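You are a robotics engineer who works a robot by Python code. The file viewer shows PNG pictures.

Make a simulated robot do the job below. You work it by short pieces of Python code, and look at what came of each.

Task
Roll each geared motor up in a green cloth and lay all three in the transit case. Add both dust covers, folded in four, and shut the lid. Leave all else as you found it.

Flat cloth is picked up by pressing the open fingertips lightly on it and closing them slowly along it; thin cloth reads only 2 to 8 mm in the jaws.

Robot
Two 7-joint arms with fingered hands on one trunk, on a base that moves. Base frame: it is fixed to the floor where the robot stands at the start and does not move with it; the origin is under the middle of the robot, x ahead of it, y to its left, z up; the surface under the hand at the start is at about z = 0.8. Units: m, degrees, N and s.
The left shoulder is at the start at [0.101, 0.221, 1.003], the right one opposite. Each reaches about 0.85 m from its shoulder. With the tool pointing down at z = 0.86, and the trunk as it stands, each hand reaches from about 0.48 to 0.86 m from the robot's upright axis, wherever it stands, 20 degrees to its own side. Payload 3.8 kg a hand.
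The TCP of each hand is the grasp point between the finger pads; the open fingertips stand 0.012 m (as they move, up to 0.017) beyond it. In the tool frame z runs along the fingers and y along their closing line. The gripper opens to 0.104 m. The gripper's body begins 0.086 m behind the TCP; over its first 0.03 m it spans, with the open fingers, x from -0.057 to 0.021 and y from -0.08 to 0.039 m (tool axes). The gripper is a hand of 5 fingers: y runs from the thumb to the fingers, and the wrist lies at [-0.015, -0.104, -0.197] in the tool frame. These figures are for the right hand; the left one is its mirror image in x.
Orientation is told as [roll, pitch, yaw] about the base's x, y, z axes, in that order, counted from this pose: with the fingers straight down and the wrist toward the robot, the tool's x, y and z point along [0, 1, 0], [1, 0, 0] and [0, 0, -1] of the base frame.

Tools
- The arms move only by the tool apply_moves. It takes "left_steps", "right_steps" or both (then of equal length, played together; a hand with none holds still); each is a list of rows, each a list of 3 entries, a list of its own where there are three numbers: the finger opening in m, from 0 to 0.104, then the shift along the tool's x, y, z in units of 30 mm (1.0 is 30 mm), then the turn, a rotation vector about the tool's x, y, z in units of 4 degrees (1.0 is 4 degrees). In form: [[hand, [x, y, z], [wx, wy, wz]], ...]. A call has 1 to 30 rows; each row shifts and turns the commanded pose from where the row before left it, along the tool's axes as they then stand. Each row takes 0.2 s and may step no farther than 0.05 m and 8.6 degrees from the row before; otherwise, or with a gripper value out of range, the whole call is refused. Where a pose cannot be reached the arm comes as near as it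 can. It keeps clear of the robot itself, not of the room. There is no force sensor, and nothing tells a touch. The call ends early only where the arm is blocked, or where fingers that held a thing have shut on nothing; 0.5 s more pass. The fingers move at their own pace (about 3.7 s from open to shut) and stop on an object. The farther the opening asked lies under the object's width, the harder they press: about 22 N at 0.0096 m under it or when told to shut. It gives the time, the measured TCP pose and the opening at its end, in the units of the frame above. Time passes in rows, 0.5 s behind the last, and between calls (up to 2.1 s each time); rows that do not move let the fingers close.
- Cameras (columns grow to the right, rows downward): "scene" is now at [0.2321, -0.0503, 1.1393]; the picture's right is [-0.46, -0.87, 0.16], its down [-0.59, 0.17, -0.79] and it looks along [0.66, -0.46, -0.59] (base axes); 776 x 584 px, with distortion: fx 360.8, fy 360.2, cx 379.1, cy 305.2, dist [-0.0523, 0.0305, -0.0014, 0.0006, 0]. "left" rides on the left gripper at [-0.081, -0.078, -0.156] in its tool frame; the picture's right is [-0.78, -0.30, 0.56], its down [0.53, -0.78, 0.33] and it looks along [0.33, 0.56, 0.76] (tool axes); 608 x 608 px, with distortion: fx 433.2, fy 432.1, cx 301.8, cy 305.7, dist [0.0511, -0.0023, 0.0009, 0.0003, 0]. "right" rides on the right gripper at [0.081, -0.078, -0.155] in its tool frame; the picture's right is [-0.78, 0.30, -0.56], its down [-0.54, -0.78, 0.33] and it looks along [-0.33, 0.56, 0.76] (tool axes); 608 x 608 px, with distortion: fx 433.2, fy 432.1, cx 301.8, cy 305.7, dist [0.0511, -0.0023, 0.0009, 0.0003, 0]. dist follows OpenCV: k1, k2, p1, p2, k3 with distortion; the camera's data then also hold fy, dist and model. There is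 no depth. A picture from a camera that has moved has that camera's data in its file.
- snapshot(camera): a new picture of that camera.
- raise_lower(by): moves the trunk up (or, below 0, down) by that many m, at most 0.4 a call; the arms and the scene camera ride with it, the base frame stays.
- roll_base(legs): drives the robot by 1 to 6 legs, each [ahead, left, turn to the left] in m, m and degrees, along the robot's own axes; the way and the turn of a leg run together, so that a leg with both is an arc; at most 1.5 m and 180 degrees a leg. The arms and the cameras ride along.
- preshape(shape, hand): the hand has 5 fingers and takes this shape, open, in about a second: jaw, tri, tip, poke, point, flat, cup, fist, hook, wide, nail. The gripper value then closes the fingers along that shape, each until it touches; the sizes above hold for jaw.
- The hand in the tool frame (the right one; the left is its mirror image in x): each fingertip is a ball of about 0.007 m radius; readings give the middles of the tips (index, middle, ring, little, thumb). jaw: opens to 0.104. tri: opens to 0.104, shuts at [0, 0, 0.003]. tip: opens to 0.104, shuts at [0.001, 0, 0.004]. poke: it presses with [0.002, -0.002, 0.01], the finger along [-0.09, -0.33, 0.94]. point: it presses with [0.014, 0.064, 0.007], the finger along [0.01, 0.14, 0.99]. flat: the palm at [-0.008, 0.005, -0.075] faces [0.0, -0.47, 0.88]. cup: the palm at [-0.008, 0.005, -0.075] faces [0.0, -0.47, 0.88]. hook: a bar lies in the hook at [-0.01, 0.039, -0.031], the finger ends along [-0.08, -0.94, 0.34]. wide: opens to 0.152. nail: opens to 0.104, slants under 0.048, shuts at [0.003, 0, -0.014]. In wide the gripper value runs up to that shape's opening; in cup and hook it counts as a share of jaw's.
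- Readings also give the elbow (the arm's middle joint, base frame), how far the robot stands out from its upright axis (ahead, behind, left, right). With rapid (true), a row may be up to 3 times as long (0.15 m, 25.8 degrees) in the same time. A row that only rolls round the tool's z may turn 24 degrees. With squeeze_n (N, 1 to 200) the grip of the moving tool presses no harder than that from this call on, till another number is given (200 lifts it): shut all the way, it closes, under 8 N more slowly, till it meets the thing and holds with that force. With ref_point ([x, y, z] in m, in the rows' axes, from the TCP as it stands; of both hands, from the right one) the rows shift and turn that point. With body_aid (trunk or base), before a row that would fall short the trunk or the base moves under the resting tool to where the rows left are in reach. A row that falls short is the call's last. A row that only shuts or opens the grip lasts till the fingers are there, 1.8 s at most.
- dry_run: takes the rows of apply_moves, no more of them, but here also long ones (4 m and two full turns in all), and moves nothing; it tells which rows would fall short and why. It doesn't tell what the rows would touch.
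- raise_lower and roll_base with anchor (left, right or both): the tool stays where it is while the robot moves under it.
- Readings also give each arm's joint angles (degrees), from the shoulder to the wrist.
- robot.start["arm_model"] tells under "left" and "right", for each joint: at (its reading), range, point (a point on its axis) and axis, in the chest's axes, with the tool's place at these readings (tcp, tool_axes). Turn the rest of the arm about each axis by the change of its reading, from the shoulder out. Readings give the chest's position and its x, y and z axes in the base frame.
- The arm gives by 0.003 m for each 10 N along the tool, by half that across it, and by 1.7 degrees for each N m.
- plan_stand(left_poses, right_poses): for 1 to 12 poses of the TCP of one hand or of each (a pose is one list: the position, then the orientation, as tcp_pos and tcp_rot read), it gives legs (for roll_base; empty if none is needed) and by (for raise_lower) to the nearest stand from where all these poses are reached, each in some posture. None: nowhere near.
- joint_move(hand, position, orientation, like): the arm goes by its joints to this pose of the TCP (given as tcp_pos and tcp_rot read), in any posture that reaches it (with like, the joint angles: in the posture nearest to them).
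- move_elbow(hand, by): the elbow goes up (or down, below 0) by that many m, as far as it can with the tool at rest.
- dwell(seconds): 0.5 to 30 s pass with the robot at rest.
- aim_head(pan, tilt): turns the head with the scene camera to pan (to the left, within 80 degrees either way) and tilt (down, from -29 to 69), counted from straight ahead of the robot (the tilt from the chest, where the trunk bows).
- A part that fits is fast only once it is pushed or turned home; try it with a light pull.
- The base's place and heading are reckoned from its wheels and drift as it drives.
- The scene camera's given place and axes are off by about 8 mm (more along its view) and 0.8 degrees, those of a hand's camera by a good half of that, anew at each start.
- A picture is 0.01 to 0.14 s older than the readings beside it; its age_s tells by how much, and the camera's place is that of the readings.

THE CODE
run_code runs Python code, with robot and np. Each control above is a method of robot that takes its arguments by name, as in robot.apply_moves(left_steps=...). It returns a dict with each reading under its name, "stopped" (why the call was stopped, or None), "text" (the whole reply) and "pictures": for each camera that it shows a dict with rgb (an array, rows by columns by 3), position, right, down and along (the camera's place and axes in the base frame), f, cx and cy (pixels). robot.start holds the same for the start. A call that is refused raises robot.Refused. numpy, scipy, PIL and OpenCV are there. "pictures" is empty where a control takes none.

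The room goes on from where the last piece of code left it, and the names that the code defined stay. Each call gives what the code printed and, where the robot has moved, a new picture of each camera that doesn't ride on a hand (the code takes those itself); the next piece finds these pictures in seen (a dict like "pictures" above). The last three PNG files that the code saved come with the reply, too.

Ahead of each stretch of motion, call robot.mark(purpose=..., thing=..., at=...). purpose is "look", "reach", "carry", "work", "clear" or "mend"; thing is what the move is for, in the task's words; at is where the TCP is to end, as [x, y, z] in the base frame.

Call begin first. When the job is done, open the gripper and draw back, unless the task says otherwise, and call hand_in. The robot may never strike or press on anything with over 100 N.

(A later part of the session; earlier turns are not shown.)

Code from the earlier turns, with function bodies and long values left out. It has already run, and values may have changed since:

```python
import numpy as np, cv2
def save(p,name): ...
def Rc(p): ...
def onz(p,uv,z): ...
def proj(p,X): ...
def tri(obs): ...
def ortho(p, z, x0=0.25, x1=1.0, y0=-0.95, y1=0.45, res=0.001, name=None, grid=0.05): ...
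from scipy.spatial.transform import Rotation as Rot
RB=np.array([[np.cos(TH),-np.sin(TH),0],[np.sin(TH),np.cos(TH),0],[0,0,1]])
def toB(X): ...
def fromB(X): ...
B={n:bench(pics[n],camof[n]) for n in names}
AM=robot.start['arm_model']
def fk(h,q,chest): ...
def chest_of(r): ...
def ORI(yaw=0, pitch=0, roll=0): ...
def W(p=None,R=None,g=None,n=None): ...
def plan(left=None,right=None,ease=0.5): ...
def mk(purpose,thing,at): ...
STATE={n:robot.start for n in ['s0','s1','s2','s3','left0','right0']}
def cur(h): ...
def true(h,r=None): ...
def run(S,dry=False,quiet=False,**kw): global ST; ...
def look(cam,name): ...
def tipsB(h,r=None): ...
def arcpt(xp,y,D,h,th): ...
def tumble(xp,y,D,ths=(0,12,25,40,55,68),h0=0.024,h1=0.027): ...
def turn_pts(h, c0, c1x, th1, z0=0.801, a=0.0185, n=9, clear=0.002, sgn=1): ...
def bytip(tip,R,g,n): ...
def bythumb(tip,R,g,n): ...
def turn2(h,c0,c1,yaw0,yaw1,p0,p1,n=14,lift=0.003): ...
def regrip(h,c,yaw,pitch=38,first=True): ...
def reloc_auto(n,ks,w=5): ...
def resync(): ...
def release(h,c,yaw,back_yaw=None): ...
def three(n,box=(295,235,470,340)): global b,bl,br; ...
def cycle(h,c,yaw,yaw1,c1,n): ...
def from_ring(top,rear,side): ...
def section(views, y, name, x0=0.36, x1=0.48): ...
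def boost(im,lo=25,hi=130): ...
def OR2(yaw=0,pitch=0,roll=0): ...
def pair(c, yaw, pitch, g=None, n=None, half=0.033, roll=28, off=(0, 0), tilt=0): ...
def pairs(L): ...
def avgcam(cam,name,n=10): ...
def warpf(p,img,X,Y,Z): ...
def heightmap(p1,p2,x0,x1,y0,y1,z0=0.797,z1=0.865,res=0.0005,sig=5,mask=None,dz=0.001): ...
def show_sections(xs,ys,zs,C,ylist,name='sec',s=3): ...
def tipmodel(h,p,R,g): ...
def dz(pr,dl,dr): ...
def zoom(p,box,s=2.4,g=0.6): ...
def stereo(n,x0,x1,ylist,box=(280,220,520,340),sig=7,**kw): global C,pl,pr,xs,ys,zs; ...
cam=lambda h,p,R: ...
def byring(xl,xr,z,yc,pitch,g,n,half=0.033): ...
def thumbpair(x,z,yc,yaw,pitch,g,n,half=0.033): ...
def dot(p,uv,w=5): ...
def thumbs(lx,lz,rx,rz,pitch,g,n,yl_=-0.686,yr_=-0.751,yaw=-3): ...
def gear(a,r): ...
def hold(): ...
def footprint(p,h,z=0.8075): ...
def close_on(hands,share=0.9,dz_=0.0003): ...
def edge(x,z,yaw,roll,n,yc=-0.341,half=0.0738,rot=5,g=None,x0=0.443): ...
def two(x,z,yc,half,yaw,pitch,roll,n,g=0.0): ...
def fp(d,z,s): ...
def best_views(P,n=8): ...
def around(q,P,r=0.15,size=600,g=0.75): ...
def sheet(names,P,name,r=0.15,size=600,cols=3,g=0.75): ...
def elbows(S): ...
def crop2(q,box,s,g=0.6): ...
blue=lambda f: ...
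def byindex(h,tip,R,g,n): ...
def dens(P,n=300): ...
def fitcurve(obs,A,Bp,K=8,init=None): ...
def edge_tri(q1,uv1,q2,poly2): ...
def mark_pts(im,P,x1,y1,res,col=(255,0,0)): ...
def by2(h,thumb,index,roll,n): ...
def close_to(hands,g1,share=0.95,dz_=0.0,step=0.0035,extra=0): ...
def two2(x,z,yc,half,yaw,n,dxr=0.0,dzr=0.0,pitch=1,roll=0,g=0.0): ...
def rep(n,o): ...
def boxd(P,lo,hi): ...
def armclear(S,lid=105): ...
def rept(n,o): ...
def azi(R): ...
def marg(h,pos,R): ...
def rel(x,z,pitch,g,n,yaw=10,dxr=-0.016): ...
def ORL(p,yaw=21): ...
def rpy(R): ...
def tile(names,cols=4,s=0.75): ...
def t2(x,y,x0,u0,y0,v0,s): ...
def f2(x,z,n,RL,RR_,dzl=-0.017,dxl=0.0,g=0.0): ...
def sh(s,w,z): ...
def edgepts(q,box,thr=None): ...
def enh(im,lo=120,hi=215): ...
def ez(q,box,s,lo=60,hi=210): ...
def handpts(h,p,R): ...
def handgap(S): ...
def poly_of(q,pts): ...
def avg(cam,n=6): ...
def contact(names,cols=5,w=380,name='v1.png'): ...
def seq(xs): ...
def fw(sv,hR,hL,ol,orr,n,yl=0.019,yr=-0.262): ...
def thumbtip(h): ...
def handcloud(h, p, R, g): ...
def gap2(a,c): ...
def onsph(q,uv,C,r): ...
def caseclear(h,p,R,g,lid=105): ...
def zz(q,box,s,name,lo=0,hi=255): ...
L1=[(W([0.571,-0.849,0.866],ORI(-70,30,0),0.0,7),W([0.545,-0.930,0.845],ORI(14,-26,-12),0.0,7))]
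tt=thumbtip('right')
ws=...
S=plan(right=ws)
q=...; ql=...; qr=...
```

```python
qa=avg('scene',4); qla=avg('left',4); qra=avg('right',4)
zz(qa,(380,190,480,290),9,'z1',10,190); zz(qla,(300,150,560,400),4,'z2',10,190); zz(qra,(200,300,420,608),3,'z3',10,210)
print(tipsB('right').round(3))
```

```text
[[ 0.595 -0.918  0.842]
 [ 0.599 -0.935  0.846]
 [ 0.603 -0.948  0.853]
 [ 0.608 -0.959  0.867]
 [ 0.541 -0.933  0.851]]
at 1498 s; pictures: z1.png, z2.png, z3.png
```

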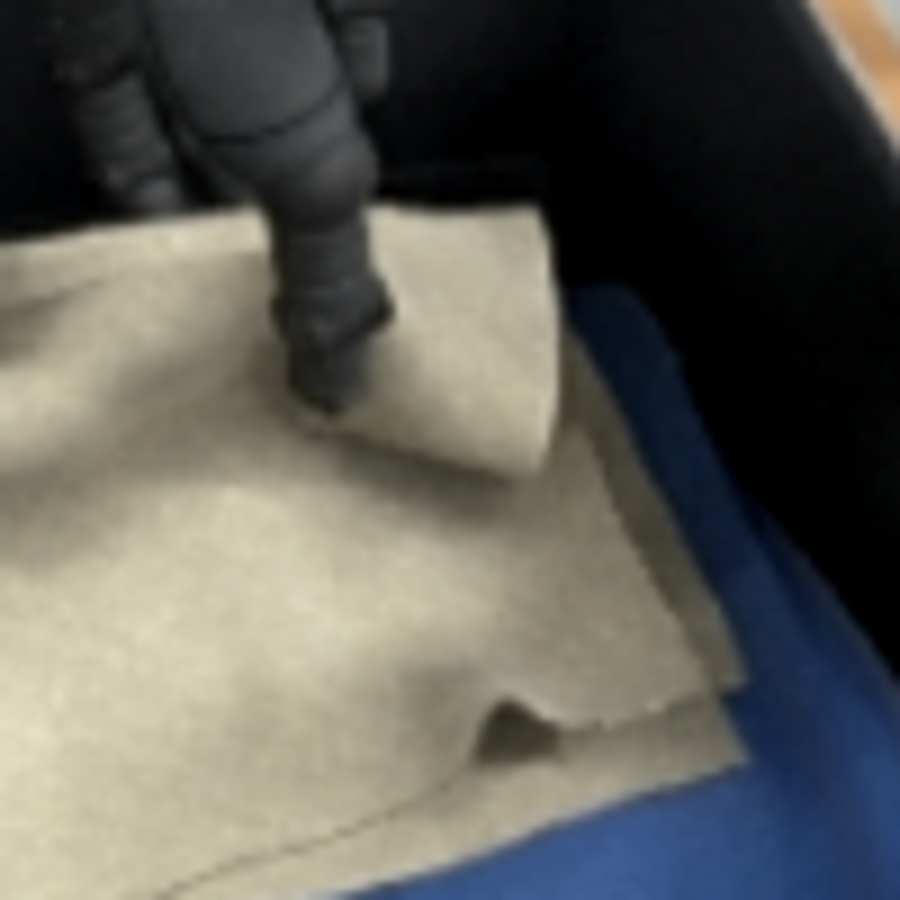

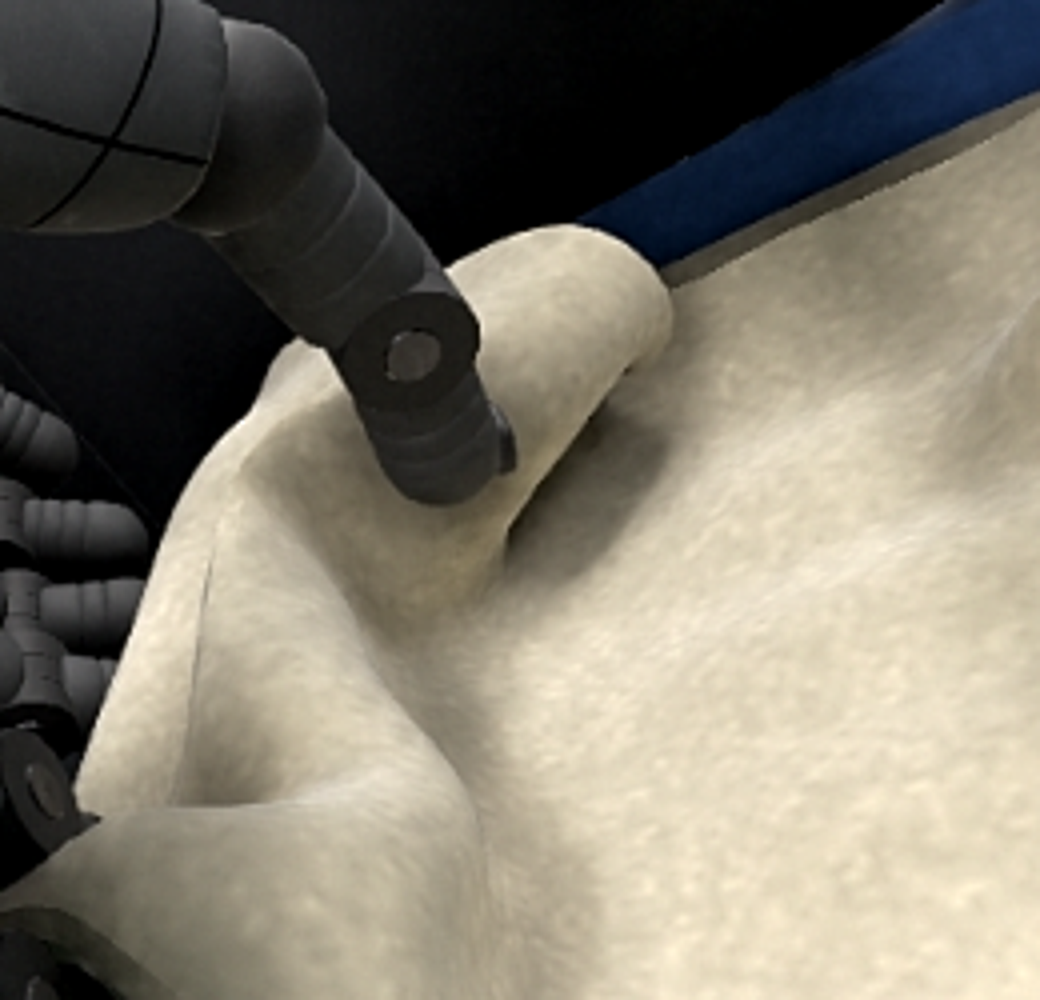

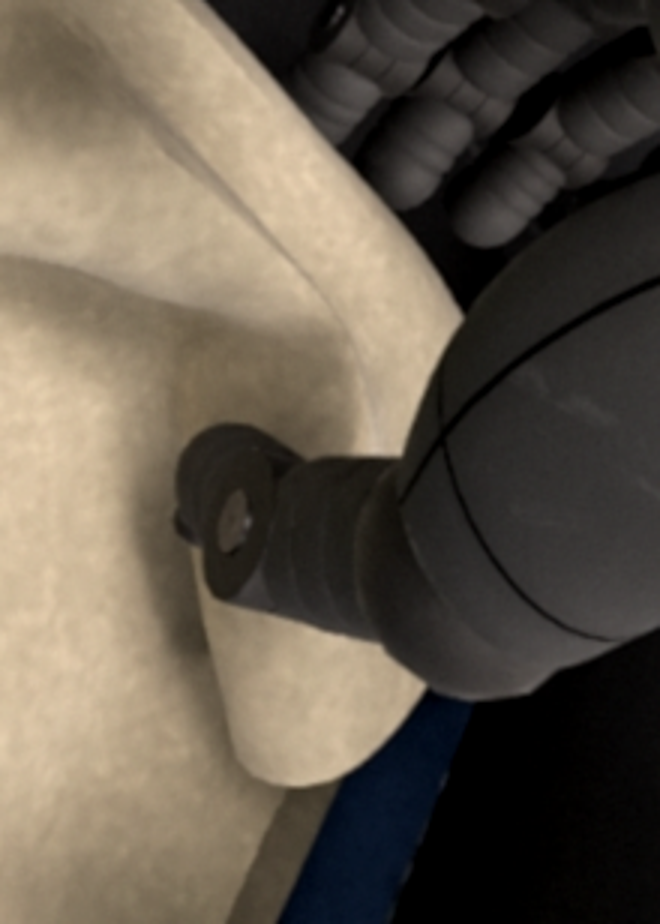

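```python
print('crest end',tri([(qa,(440,213)),(qla,(375,235))]))
print('pleat tip',tri([(qa,(439.5,242.5)),(qra,(284,559)),(qla,(468,229))]))
print('pleat top',tri([(qa,(441.5,233)),(qra,(312,559)),(qla,(443,207))]))
# epipolar line of the scene crest end in the left and right pictures
for z in (0.84,0.85,0.86,0.87):
    P=onz(qa,(440,213),z); print(z,P.round(3),proj(qla,P[None]).round(),proj(qra,P[None]).round())
polyR=[(268,300),(300,338),(333,372),(354,405)]
for uv in ((385,216.5),(395,215.3),(405,213.5)):
    try: print(uv,edge_tri(qa,uv,qra,polyR))
    except Exception as e: print(e)
for uv in ((463,275),(462.5,266.5),(367,297),(349,251)): print(uv,onz(qa,uv,0.826).round(3),onz(qa,uv,0.85).round(3))
```

```text
crest end (array([ 0.5781, -0.991 ,  0.848 ]), [array([0.1, 0.9]), array([-2.4, -0.6])])
pleat tip (array([ 0.5194, -0.9723,  0.8344]), [array([0.4, 0.5]), array([-2.9, -6. ]), array([-0.9, -4. ])])
pleat top (array([ 0.5241, -0.9732,  0.8517]), [array([-0.3,  0.8]), array([ 2.6, -3.6]), array([ 0.9, -2.2])])
0.84 [ 0.59  -0.996  0.84 ] [[367. 246.]] [[382. 447.]]
0.85 [ 0.578 -0.991  0.85 ] [[370. 233.]] [[384. 462.]]
0.86 [ 0.567 -0.985  0.86 ] [[374. 218.]] [[385. 479.]]
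0.87 [ 0.556 -0.979  0.87 ] [[379. 202.]] [[387. 499.]]
(385, 216.5) (array([ 0.5848, -0.8885,  0.8537]), np.float64(0.0))
(395, 215.3) (array([ 0.5856, -0.9072,  0.8526]), np.float64(0.1))
(405, 213.5) (array([ 0.5883, -0.9267,  0.8512]), np.float64(0.0))
(463, 275) [ 0.448 -0.989  0.826] [ 0.429 -0.977  0.85 ]
(462.5, 266.5) [ 0.466 -0.996  0.826] [ 0.446 -0.982  0.85 ]
(367, 297) [ 0.437 -0.823  0.826] [ 0.419 -0.819  0.85 ]
(349, 251) [ 0.541 -0.814  0.826] [ 0.518 -0.811  0.85 ]
at 1498 s; pictures: none, as the robot has not moved
```

```python
mk('clear','beige dust cover',[0.53,-0.77,0.95])
L1=[(W([0.573,-0.842,0.870],ORI(-70,30,0),0.018,4),W([0.566,-0.929,0.868],ORI(12,-3,-12),0.042,4)),
    (W([0.570,-0.815,0.882],ORI(-70,30,0),0.03,3),W([0.552,-0.938,0.886],ORI(10,3,-10),0.036,3)),
    (W([0.53,-0.76,0.95],ORI(-62,35,0),0.03,5),W([0.505,-0.955,0.89],ORI(6,10,-8),0.016,5))]
S=plan(**pairs(L1))
for h in S: print(h,[min((v[0],k) for k,v in caseclear(h,*s).items() if k!='blue') for s in S[h]])
print([float(gap2(a,c)[0]) for a,c in zip(S['left'],S['right'])])
if run(S,dry=True):
    armclear(S); run(S)
    q=look('scene','s504'); ql=look('left','l504'); qr=look('right','r504')
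    zz(q,(340,180,500,320),6,'z1',10,190); save(ql,'l504'); save(qr,'r504')
```

```text
left [(0.012, 'rolls'), (0.01, 'rolls'), (0.008, 'rolls'), (0.006, 'rolls'), (0.005, 'rolls'), (0.005, 'rolls'), (0.006, 'rolls'), (0.015, 'rolls'), (0.03, 'rolls'), (0.047, 'rolls'), (0.062, 'rolls'), (0.072, 'rolls')]
right [(0.011, 'far'), (0.013, 'far'), (0.017, 'far'), (0.021, 'far'), (0.029, 'far'), (0.039, 'far'), (0.035, 'right'), (0.031, 'right'), (0.026, 'right'), (0.022, 'right'), (0.018, 'right'), (0.015, 'right')]
[0.021, 0.024, 0.028, 0.03, 0.038, 0.049, 0.062, 0.077, 0.093, 0.11, 0.124, 0.133]
12 rows: every row is in reach
left axis to case (np.float64(0.08), 0, 23) lid (np.float64(0.156), 0, 23) table (np.float64(0.185), 0, 23)
right axis to case (np.float64(0.155), 0, 23) lid (np.float64(0.211), 0, 23) table (np.float64(0.26), 0, 23)
left B [ 0.5304 -0.7586  0.9499] lag [0.2 1.2 0. ] ang 0.2 w 0.0294 q [ 71  43 -72  99  95 -21 -26] elb [ 0.23 -0.33  1.06]
right B [ 0.5053 -0.9534  0.8911] lag [0.3 1.6 1.2] ang 0.3 w 0.0152 q [  97   66 -105  120   34  -56   65] elb [ 0.16 -1.21  1.14]
t 1501.8 stopped None
at 1502 s; pictures: scene, z1.png, l504.png, r504.png
```

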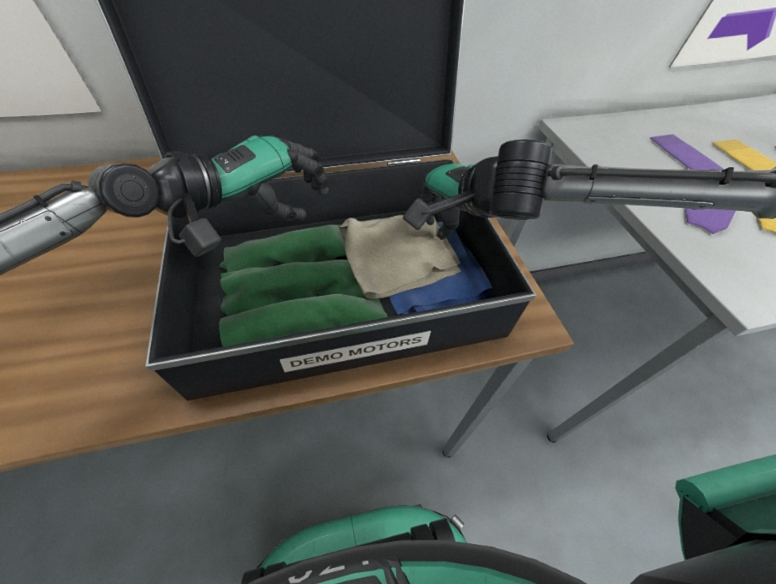

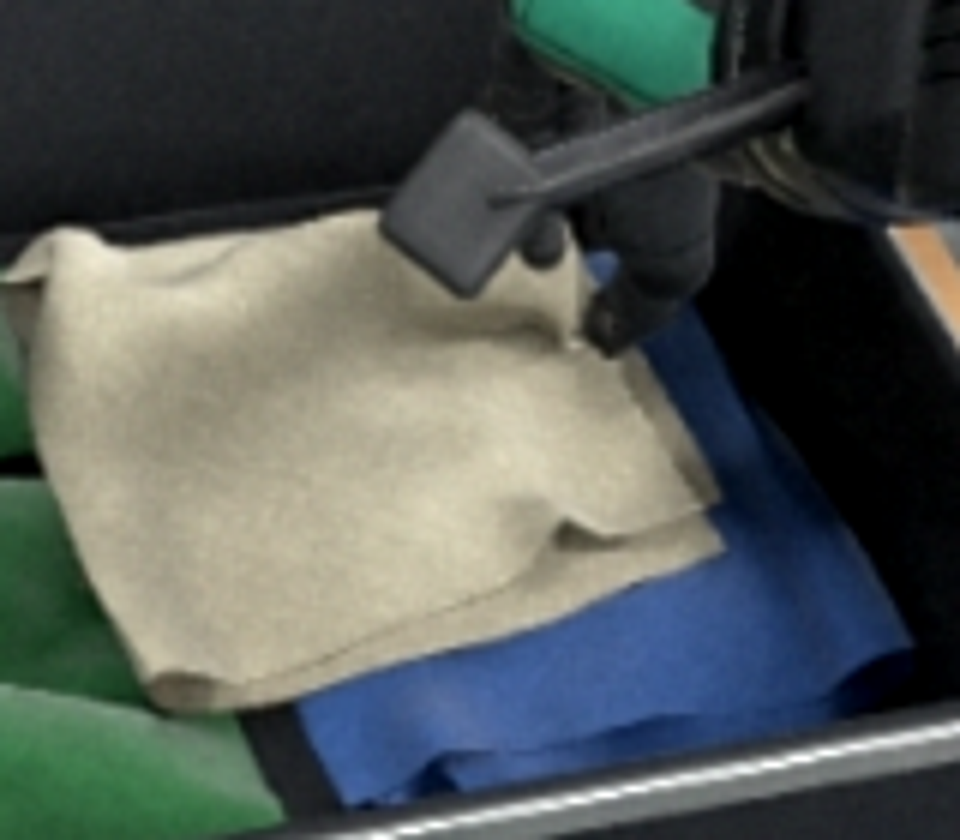

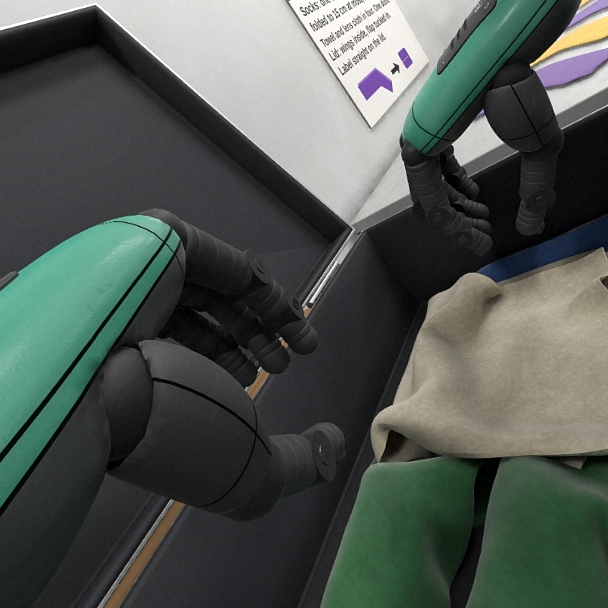

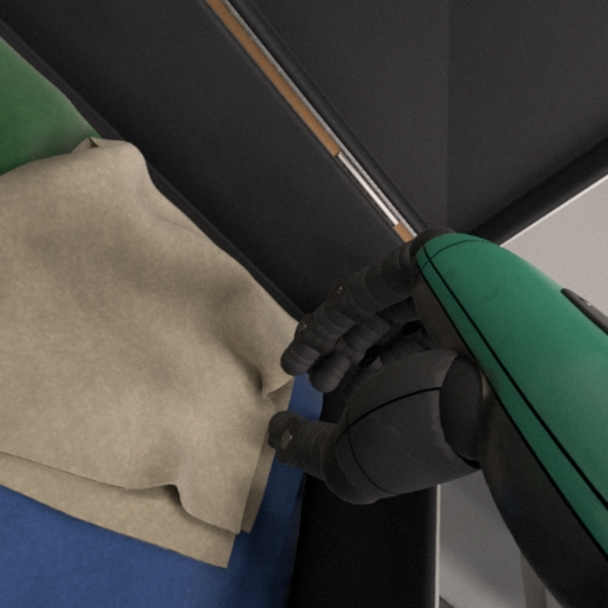

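```python
qa=avg('scene',4); qla=avg('left',4); qra=avg('right',4)
ortho(qra,0.832,0.36,0.66,-1.04,-0.76,0.0004,'z1'); zz(qla,(350,220,608,480),4,'z2',10,190); zz(qra,(0,120,340,590),2,'z3',10,210)
```

```text
at 1502 s; pictures: z1.png, z2.png, z3.png
```

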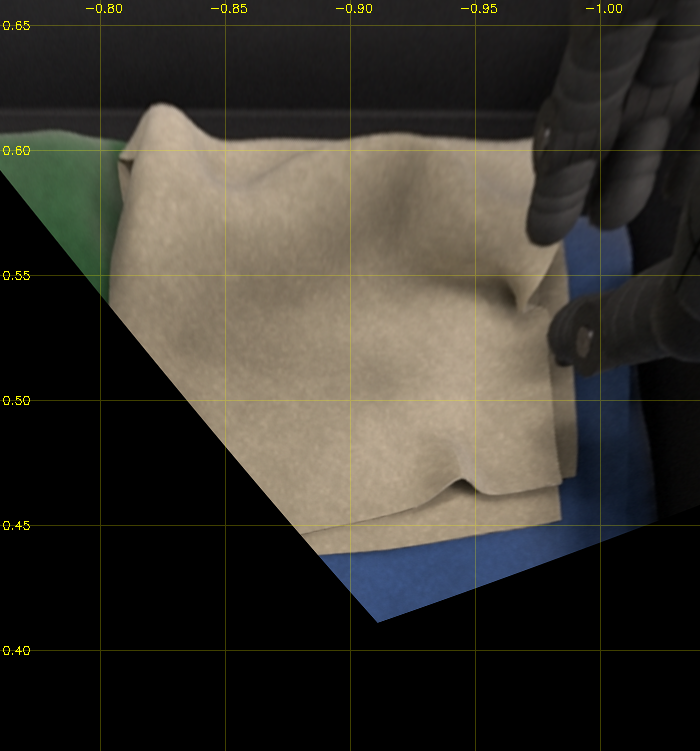

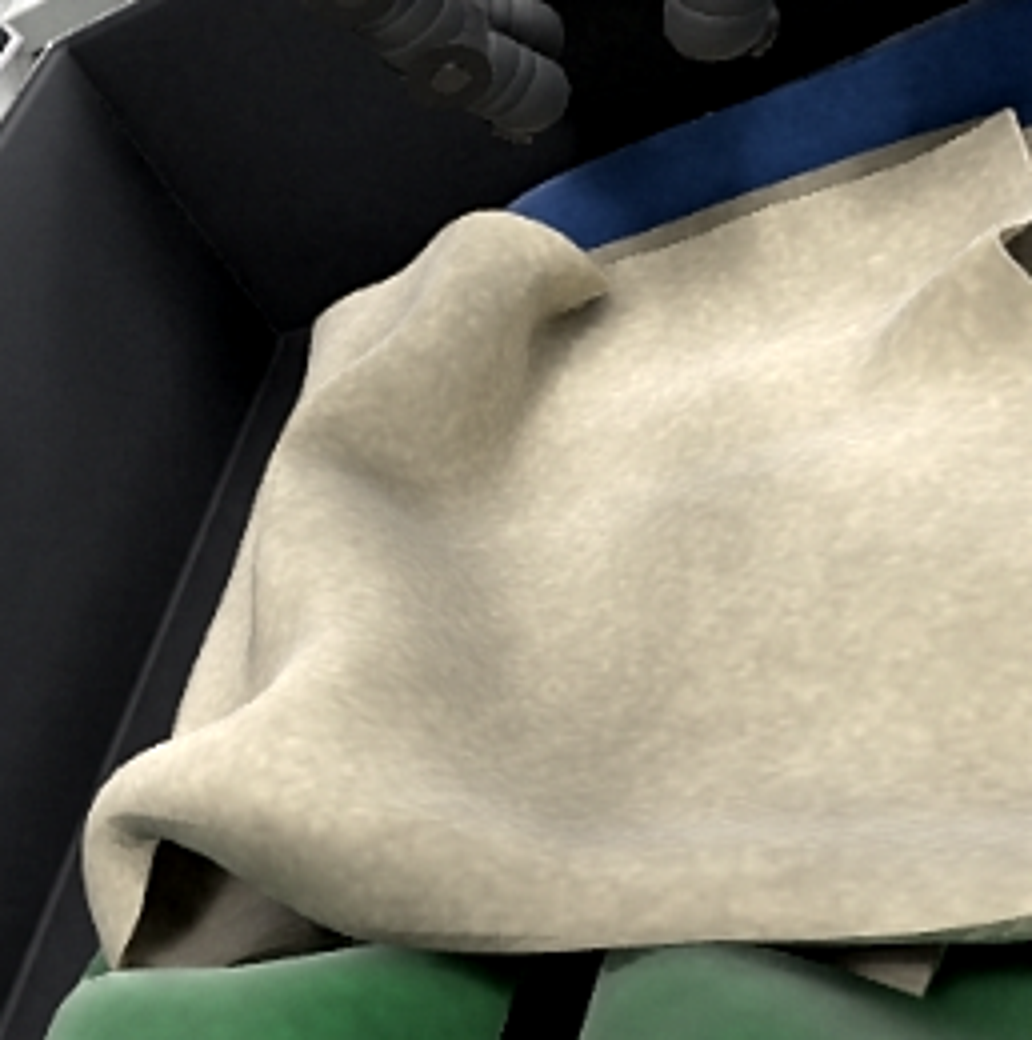

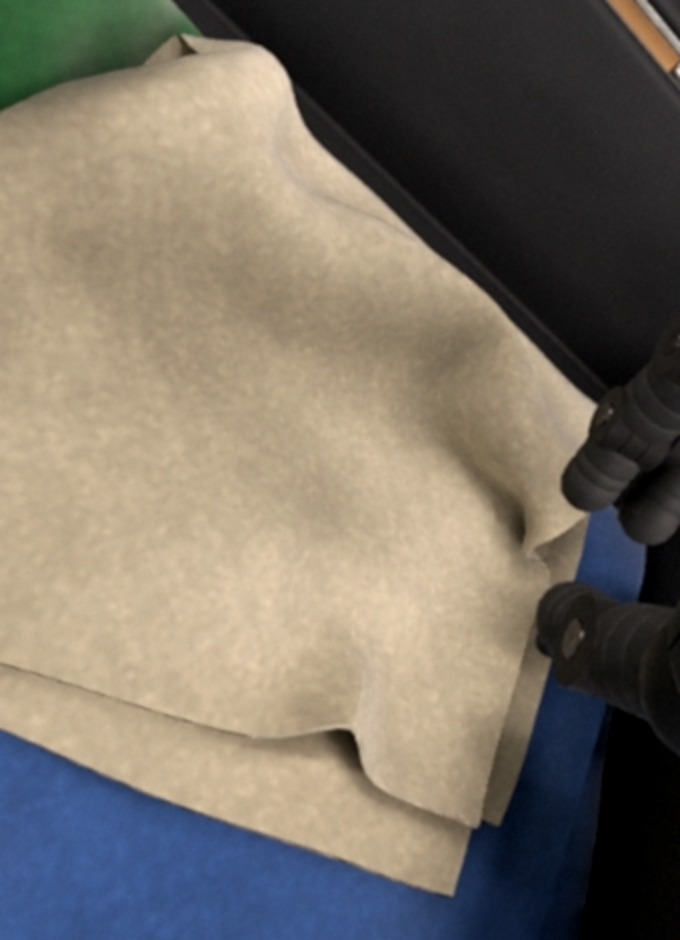

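```python
print(qa['position'],qa['along'],np.degrees(np.arcsin(qa['along'][2])))
el=np.degrees(np.arcsin(-qa['along'][2]))
mk('look','lid of the transit case',true('right')[0])
r=robot.aim_head(pan=-6,tilt=46-(el-27)); ST=r
q=look('scene','s505'); print(q['position'],q['along'])
qa=avg('scene',5); save(qa,'s505a'); save(B['l492'],'l492')
```

```text
[ 0.10222691 -0.74698867  1.2773348 ] [ 0.56333778 -0.1625757  -0.81007388] -54.10315045260937
[ 0.12293071 -0.73780624  1.3157952 ] [ 0.88414571 -0.09754196 -0.45691567]
at 1503 s; pictures: scene, tmp_scene.png, s505a.png, l492.png
```

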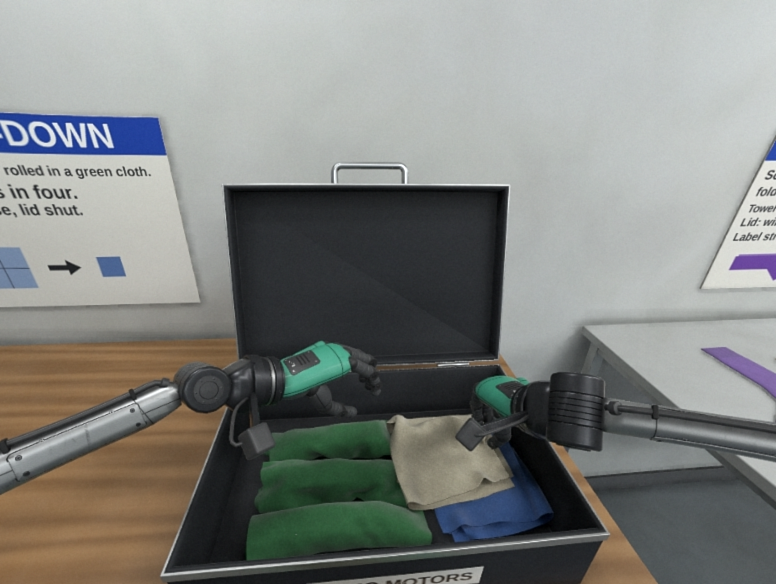

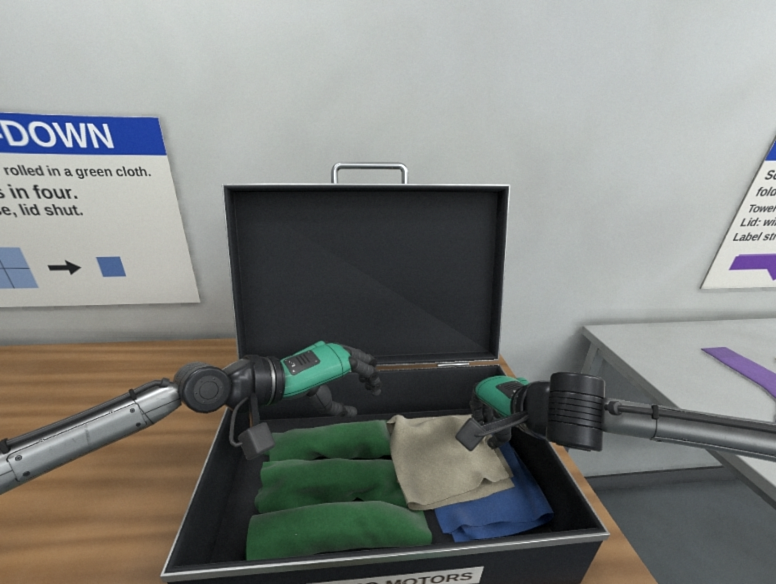

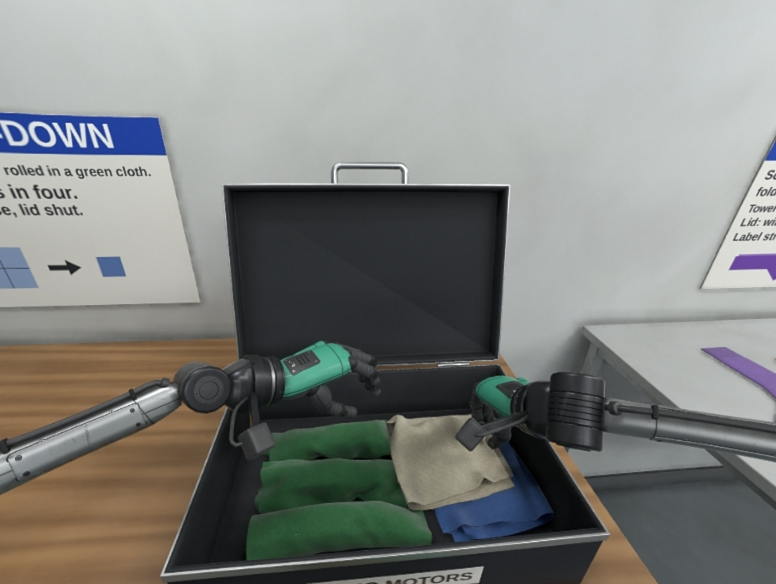

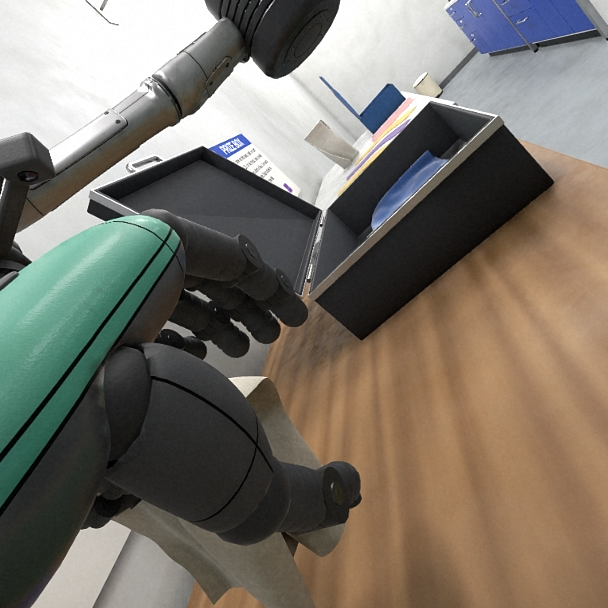

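```python
qs=qa; l4=B['l492']
zz(qs,(310,145,430,205),9,'z1'); zz(l4,(80,130,230,230),7,'z2'); 
zz(qs,(420,340,520,380),10,'z3',0,200)
print(l4['position'],[k for k in B if k[0]=='s'][:12])
```

```text
[0.41218032 0.0160271  1.05526876] ['s0', 's1', 's2', 's3', 's5', 's6', 's4', 's7', 's8', 's9', 's10', 's11']
at 1503 s; pictures: z1.png, z2.png, z3.png
```

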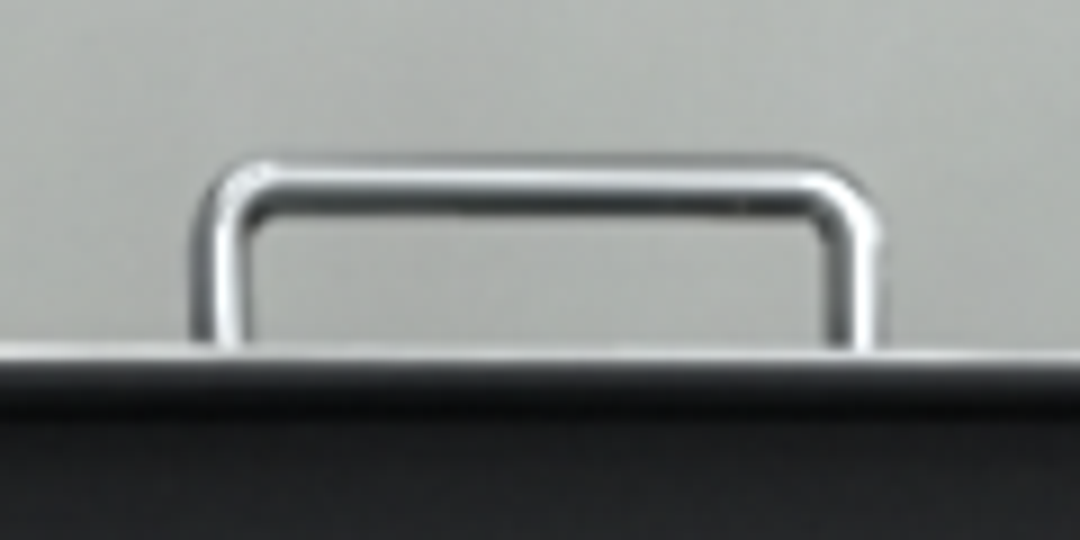

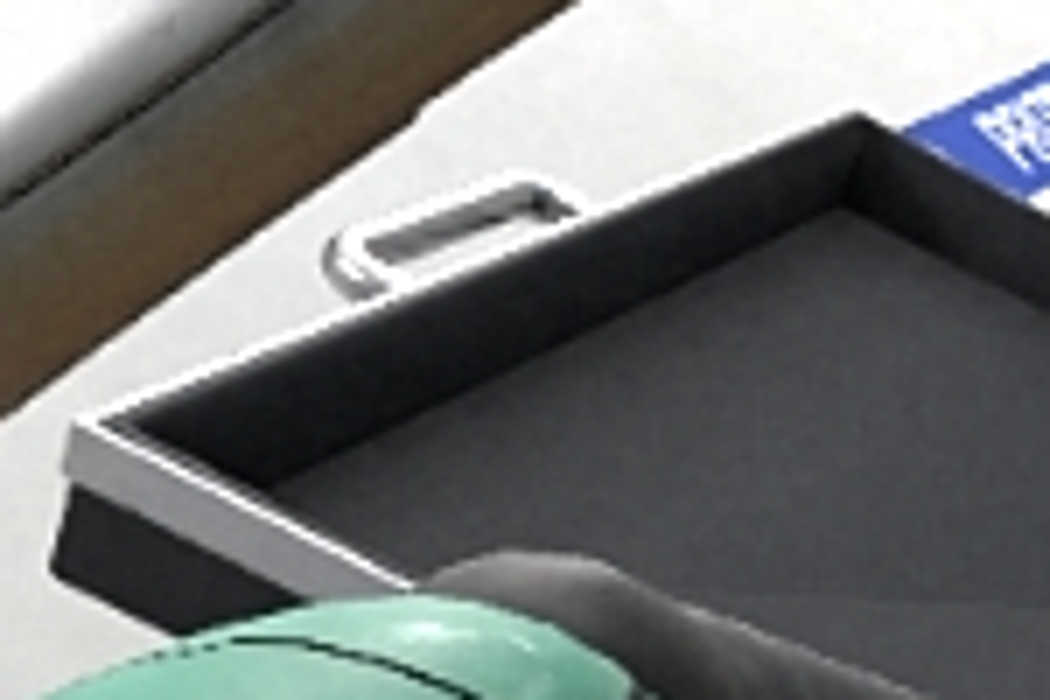

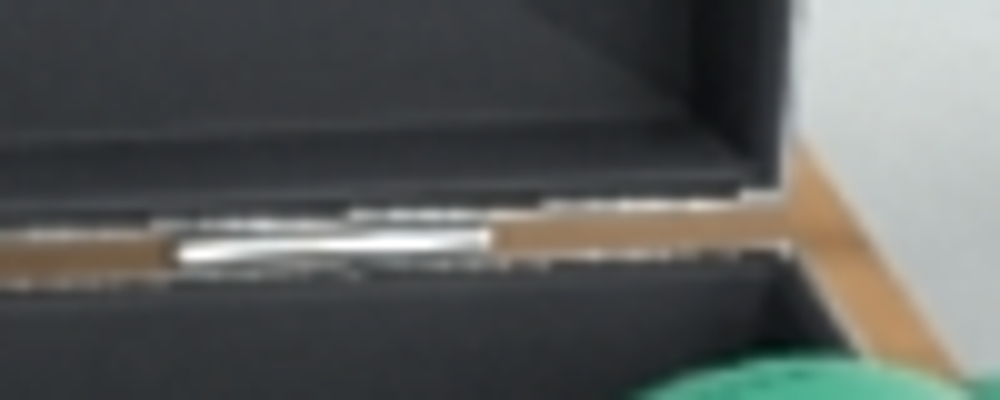

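```python
def zc(u,v,box,s): return (box[0]+u/s-0.5,box[1]+v/s-0.5)
b1=(310,145);b2=(80,130)
print('bar L',tri([(qs,zc(240,200,b1,9)),(l4,zc(345,252,b2,7))]))
print('bar R',tri([(qs,zc(842,200,b1,9)),(l4,zc(532,185,b2,7))]))
print('lid TL',tri([(qs,(224,184.5)),(l4,zc(76,417,b2,7))]))
print('lid TR',tri([(qs,(510,184.5)),(l4,zc(860,110,b2,7))]))
# hinge barrel right: in right cam r504, left cam l504, scene s505
print('hinge ends',tri([(qs,zc(180,252,(420,340),10)),(qra,(339,153)),(qla,(312,305))]),tri([(qs,zc(492,238,(420,340),10)),(qra,(396,223)),(qla,(336,268))]))
for x in (0.73,0.74,0.75,0.76,0.77,0.78):
    o=[]
    for uv in ((224,184.5),(510,184.5),zc(222,185,b1,9),zc(855,185,b1,9),zc(540,155,b1,9),zc(540,215,b1,9)):
        P0=onz(qs,uv,1.2); d=P0-qs['position']; P=qs['position']+d*(x-qs['position'][0])/d[0]; o.append(P[1:].round(3).tolist())
    print(x,o, round(o[0][0]-o[1][0],3))
zz(qra,(300,110,460,280),5,'z1',0,200); zz(qla,(280,200,400,340),6,'z2',0,200); zz(l4,(280,190,360,320),7,'z3',0,230)
```

```text
bar L (array([ 0.7629, -0.7313,  1.2477]), [array([-0.1, -0.4]), array([0.4, 0.2])])
bar R (array([ 0.7631, -0.8442,  1.2477]), [array([0. , 0.1]), array([-0.1, -0. ])])
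lid TL (array([ 0.742 , -0.551 ,  1.2235]), [array([-0.4, -0.8]), array([1. , 0.6])])
lid TR (array([ 0.742 , -1.03  ,  1.2216]), [array([0.2, 1.1]), array([-0.8, -0.4])])
hinge ends (array([ 0.6566, -0.9094,  0.9101]), [array([0.2, 0.3]), array([-1.7,  1.2]), array([-1.7, -0.9])]) (array([ 0.6622, -0.9718,  0.9068]), [array([-0.1, -0.3]), array([-2.2,  1.4]), array([-0.8, -1. ])])
0.73 [[-0.555, 1.224], [-1.024, 1.225], [-0.729, 1.253], [-0.841, 1.254], [-0.785, 1.258], [-0.785, 1.248]] 0.469
0.74 [[-0.552, 1.222], [-1.028, 1.224], [-0.729, 1.252], [-0.843, 1.253], [-0.785, 1.258], [-0.785, 1.247]] 0.476
0.75 [[-0.549, 1.221], [-1.033, 1.222], [-0.729, 1.251], [-0.844, 1.252], [-0.786, 1.257], [-0.786, 1.246]] 0.484
0.76 [[-0.546, 1.219], [-1.038, 1.221], [-0.728, 1.25], [-0.846, 1.251], [-0.787, 1.256], [-0.787, 1.245]] 0.492
0.77 [[-0.543, 1.218], [-1.042, 1.219], [-0.728, 1.249], [-0.848, 1.25], [-0.788, 1.255], [-0.788, 1.244]] 0.499
0.78 [[-0.54, 1.216], [-1.047, 1.218], [-0.728, 1.248], [-0.849, 1.249], [-0.788, 1.254], [-0.789, 1.243]] 0.507
at 1503 s; pictures: z1.png, z2.png, z3.png
```

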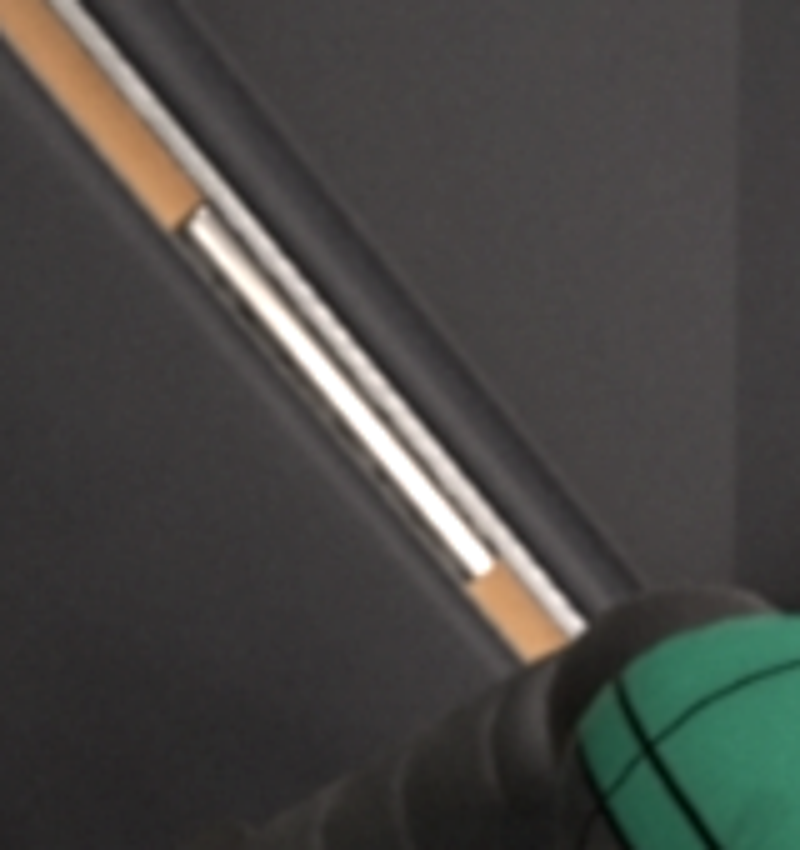

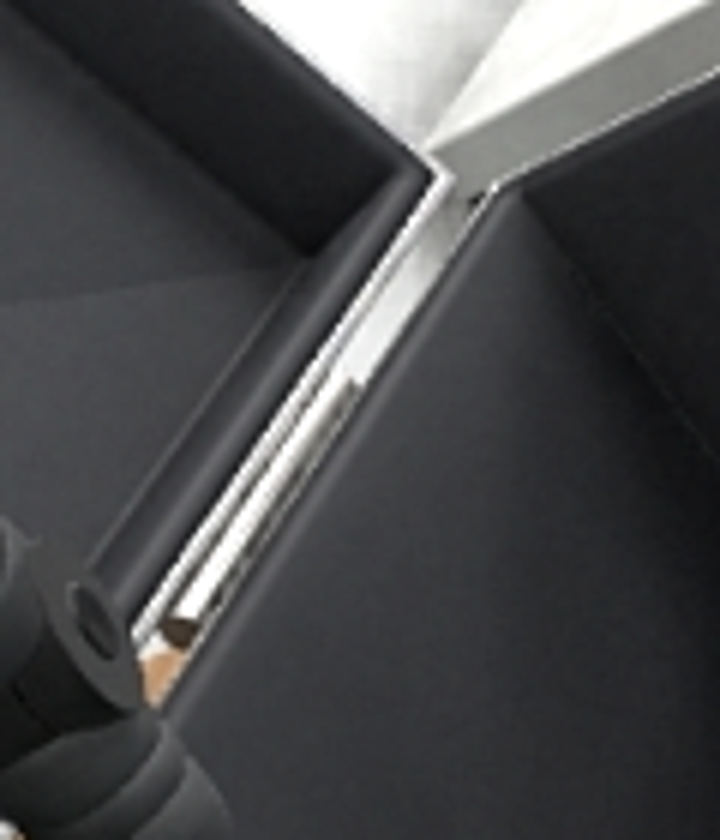

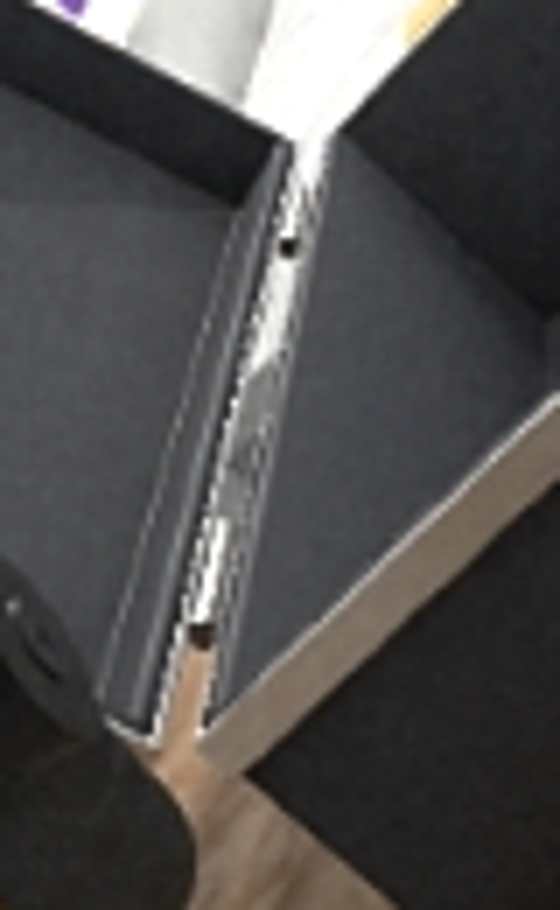

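```python
hl=tri([(qs,zc(180,252,(420,340),10)),(qra,zc(192,214,(300,110),5)),(qla,zc(179,631,(280,200),6)),(l4,zc(288,246,(280,190),7))]); print(hl)
hl2=tri([(qra,zc(192,214,(300,110),5)),(qla,zc(179,631,(280,200),6))]); print(hl2)
hr=tri([(qs,zc(492,238,(420,340),10)),(qra,zc(484,574,(300,110),5)),(qla,zc(348,380,(280,200),6))]); print(hr)
# left barrel (seen in s499 and l492)
print(tri([(B['s499'],(212,183)),(l4,zc(202,635,(280,190),7))]))
print('near corners',onz(qs,(162,578),0.905),onz(qs,(610,535),0.905))
Hh=np.array([0.661,0.908]); bar=np.array([0.763,1.251]); d=bar-Hh; print(np.hypot(*d),np.degrees(np.arctan2(d[1],-d[0])))
c=np.array([0.743,1.222])-Hh; print(np.hypot(*c),np.degrees(np.arctan2(c[1],-c[0])))
```

```text
(array([ 0.6575, -0.9091,  0.9102]), [array([-0.1, -0. ]), array([-0.5,  0.8]), array([ 0. , -0.1]), array([-0.2, -0.1])])
(array([ 0.6575, -0.9089,  0.9105]), [array([-0.4,  0.3]), array([-0.3, -0.2])])
(array([ 0.6552, -0.9695,  0.9109]), [array([0.3, 0.2]), array([-0.5, -0.3]), array([-0.5, -0.1])])
(array([ 0.658 , -0.6093,  0.9103]), [array([0.2, 0.6]), array([-0.6, -0.1])])
near corners [ 0.3320778  -0.54683019  0.905     ] [ 0.33096752 -1.02987403  0.905     ]
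0.35784493848593124 106.56121933621098
0.324530430006186 104.63572899983966
at 1503 s; pictures: none, as the robot has not moved
```

```python
print(ST['text'][:2500])
ch=chest_of(ST); p,R,pts,ax=fk('right',np.array(ST['right_joint angles'],float),ch); P=np.array([toB(x) for x in pts]); print(P.round(3)); print(np.linalg.norm(P[3]-P[1]),np.linalg.norm(P[5]-P[3])); print(AM['right']['range'])
```

```text
time_s: 1503.1
left_tcp_pos: [0.4131, -0.8272, 0.9535]
left_tcp_rot: [-0.1, -35.1, -71.0]
left_width: 0.0294
left_shape: jaw
left_fingertips: [[-0.0057, 0.0219, 0.004], [0.0117, 0.0221, 0.0041], [0.0278, 0.0237, 0.0001], [0.0429, 0.0243, -0.0125], [0.0003, -0.0235, 0.0029]]
left_joint angles: [70.8, 43.4, -72.3, 99.1, 95.2, -21.4, -25.7]
left_elbow: [0.1842, -0.3578, 1.0561]
right_tcp_pos: [0.3557, -1.0249, 0.8883]
right_tcp_rot: [-8.3, -10.1, -1.4]
right_width: 0.0152
right_shape: jaw
right_fingertips: [[0.0064, 0.0151, 0.004], [-0.011, 0.0149, 0.0043], [-0.0282, 0.0143, -0.0001], [-0.0425, 0.0182, -0.0129], [-0.0005, -0.0162, 0.0026]]
right_joint angles: [97.2, 66.3, -105.1, 120.0, 34.3, -55.7, 64.9]
right_elbow: [-0.027, -1.213, 1.1441]
trunk travel left (down, up): [-0.231, 0.225]
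robot x, y, heading: [-0.1384, -0.7098, -9.8]
stands out: [0.62, 0.38, 0.48, 0.55]
chest position: [-0.1288, -0.7125, 1.1584]
chest axes: [[0.9775, -0.1628, -0.1343], [0.1643, 0.9864, 0.0], [0.1325, -0.0221, 0.9909]]
head pan, tilt: [-6.0, 19.0]
[[ 0.017 -0.879  1.153]
 [ 0.017 -0.948  1.153]
 [ 0.051 -1.029  1.153]
 [ 0.158 -1.205  1.144]
 [ 0.241 -1.14   1.116]
 [ 0.368 -0.964  1.065]
 [ 0.409 -0.965  1.028]]
0.293473196403631 0.3293293210086863
[[-66.0, 170.0], [-23.0, 147.0], [-147.0, 147.0], [2.0, 144.0], [-164.0, 164.0], [-115.0, 115.0], [-172.0, 172.0]]
at 1503 s; pictures: none, as the robot has not moved
```

```python
R0_=np.array([[0,1,0],[1,0,0],[0,0,-1.]]).T
def pose6(p,R): return [float(v) for v in np.r_[fromB(p),Rot.from_matrix(RB@R@R0_.T).as_euler('xyz',degrees=True)]]
print(np.round(pose6(*true('right')),3))
HX,HZ,RBAR,AOFF=0.657,0.910,0.356,2.3
def barpos(th,y=-0.788): a=np.radians(th+AOFF); return np.array([HX-RBAR*np.cos(a),y,HZ+RBAR*np.sin(a)])
def lidpose(th,pit,yaw=0,roll=0,y=-0.775,dep=0.016,off=0.0):
    R=ORI(yaw,pit,roll); return barpos(th,y)+R@np.array([0,off,dep]),R
for name,f in (('30',lambda t:30),('45-30',lambda t:30+15*t/105),('60-30',lambda t:30+30*t/105),('45',lambda t:45),('45-20',lambda t:20+25*t/105)):
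  for yaw,roll in ((0,0),(10,10)):
    ps=[pose6(*lidpose(t,f(t),yaw,roll)) for t in (105,90,70,50,30,15,0)]
    r=robot.plan_stand(right_poses=ps); print(name,yaw,roll,r['text'][:300].replace('\n',' | '))
```

```text
[  0.355  -1.018   0.891  -8.3   -10.1    -1.4  ]
30 0 0 legs: [[0.0, 0.0, 15.0]] | by: 0.2
30 10 10 legs: [[0.075, -0.15, 0.0], [0.0, 0.0, 30.0]] | by: 0.2
45-30 0 0 legs: [[0.0, 0.0, 15.0]] | by: 0.2
45-30 10 10 legs: [[0.15, 0.375, 0.0]] | by: 0.0
60-30 0 0 legs: [[0.0, 0.0, 15.0]] | by: 0.2
60-30 10 10 legs: [[0.0, 0.0, 15.0]] | by: 0.2
45 0 0 legs: [[0.0, 0.0, 15.0]] | by: 0.2
45 10 10 legs: [[0.0, 0.0, 15.0]] | by: 0.2
45-20 0 0 legs: [[0.075, -0.075, 0.0], [0.0, 0.0, 15.0]] | by: 0.2
45-20 10 10 legs: [[0.15, 0.375, 0.0]] | by: 0.0
at 1503 s; pictures: scene
```

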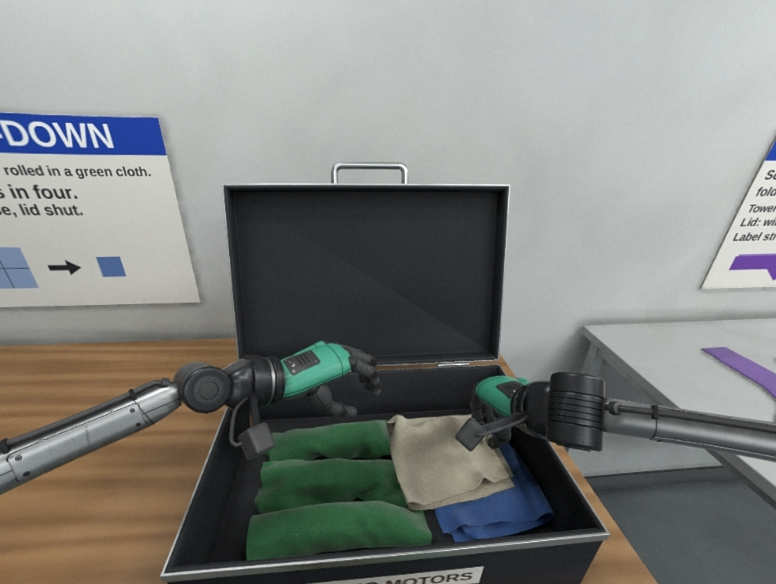

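```python
seenT={}
for k,st in STATE.items():
    if 'chest position' not in st: continue
    x,y,hd=st['robot x, y, heading']; c=np.array(st['chest position']); A=np.array(st['chest axes']); a=np.radians(hd)
    off=(c[0]-x)*np.cos(a)+(c[1]-y)*np.sin(a); key=round(c[2],2)
    seenT[key]=(round(off,3),round(c[2],3),round(float(np.degrees(np.arcsin(-A[0][2]))),1),st['trunk travel left (down, up)'])
for k in sorted(seenT): print(seenT[k])
```

```text
(np.float64(0.06), np.float64(1.016), 18.8, [-0.102, 0.355])
(np.float64(0.048), np.float64(1.061), 15.0, [-0.14, 0.316])
(np.float64(0.01), np.float64(1.158), 7.7, [-0.231, 0.225])
(np.float64(-0.009), np.float64(1.23), 3.7, [-0.301, 0.155])
at 1503 s; pictures: none, as the robot has not moved
```

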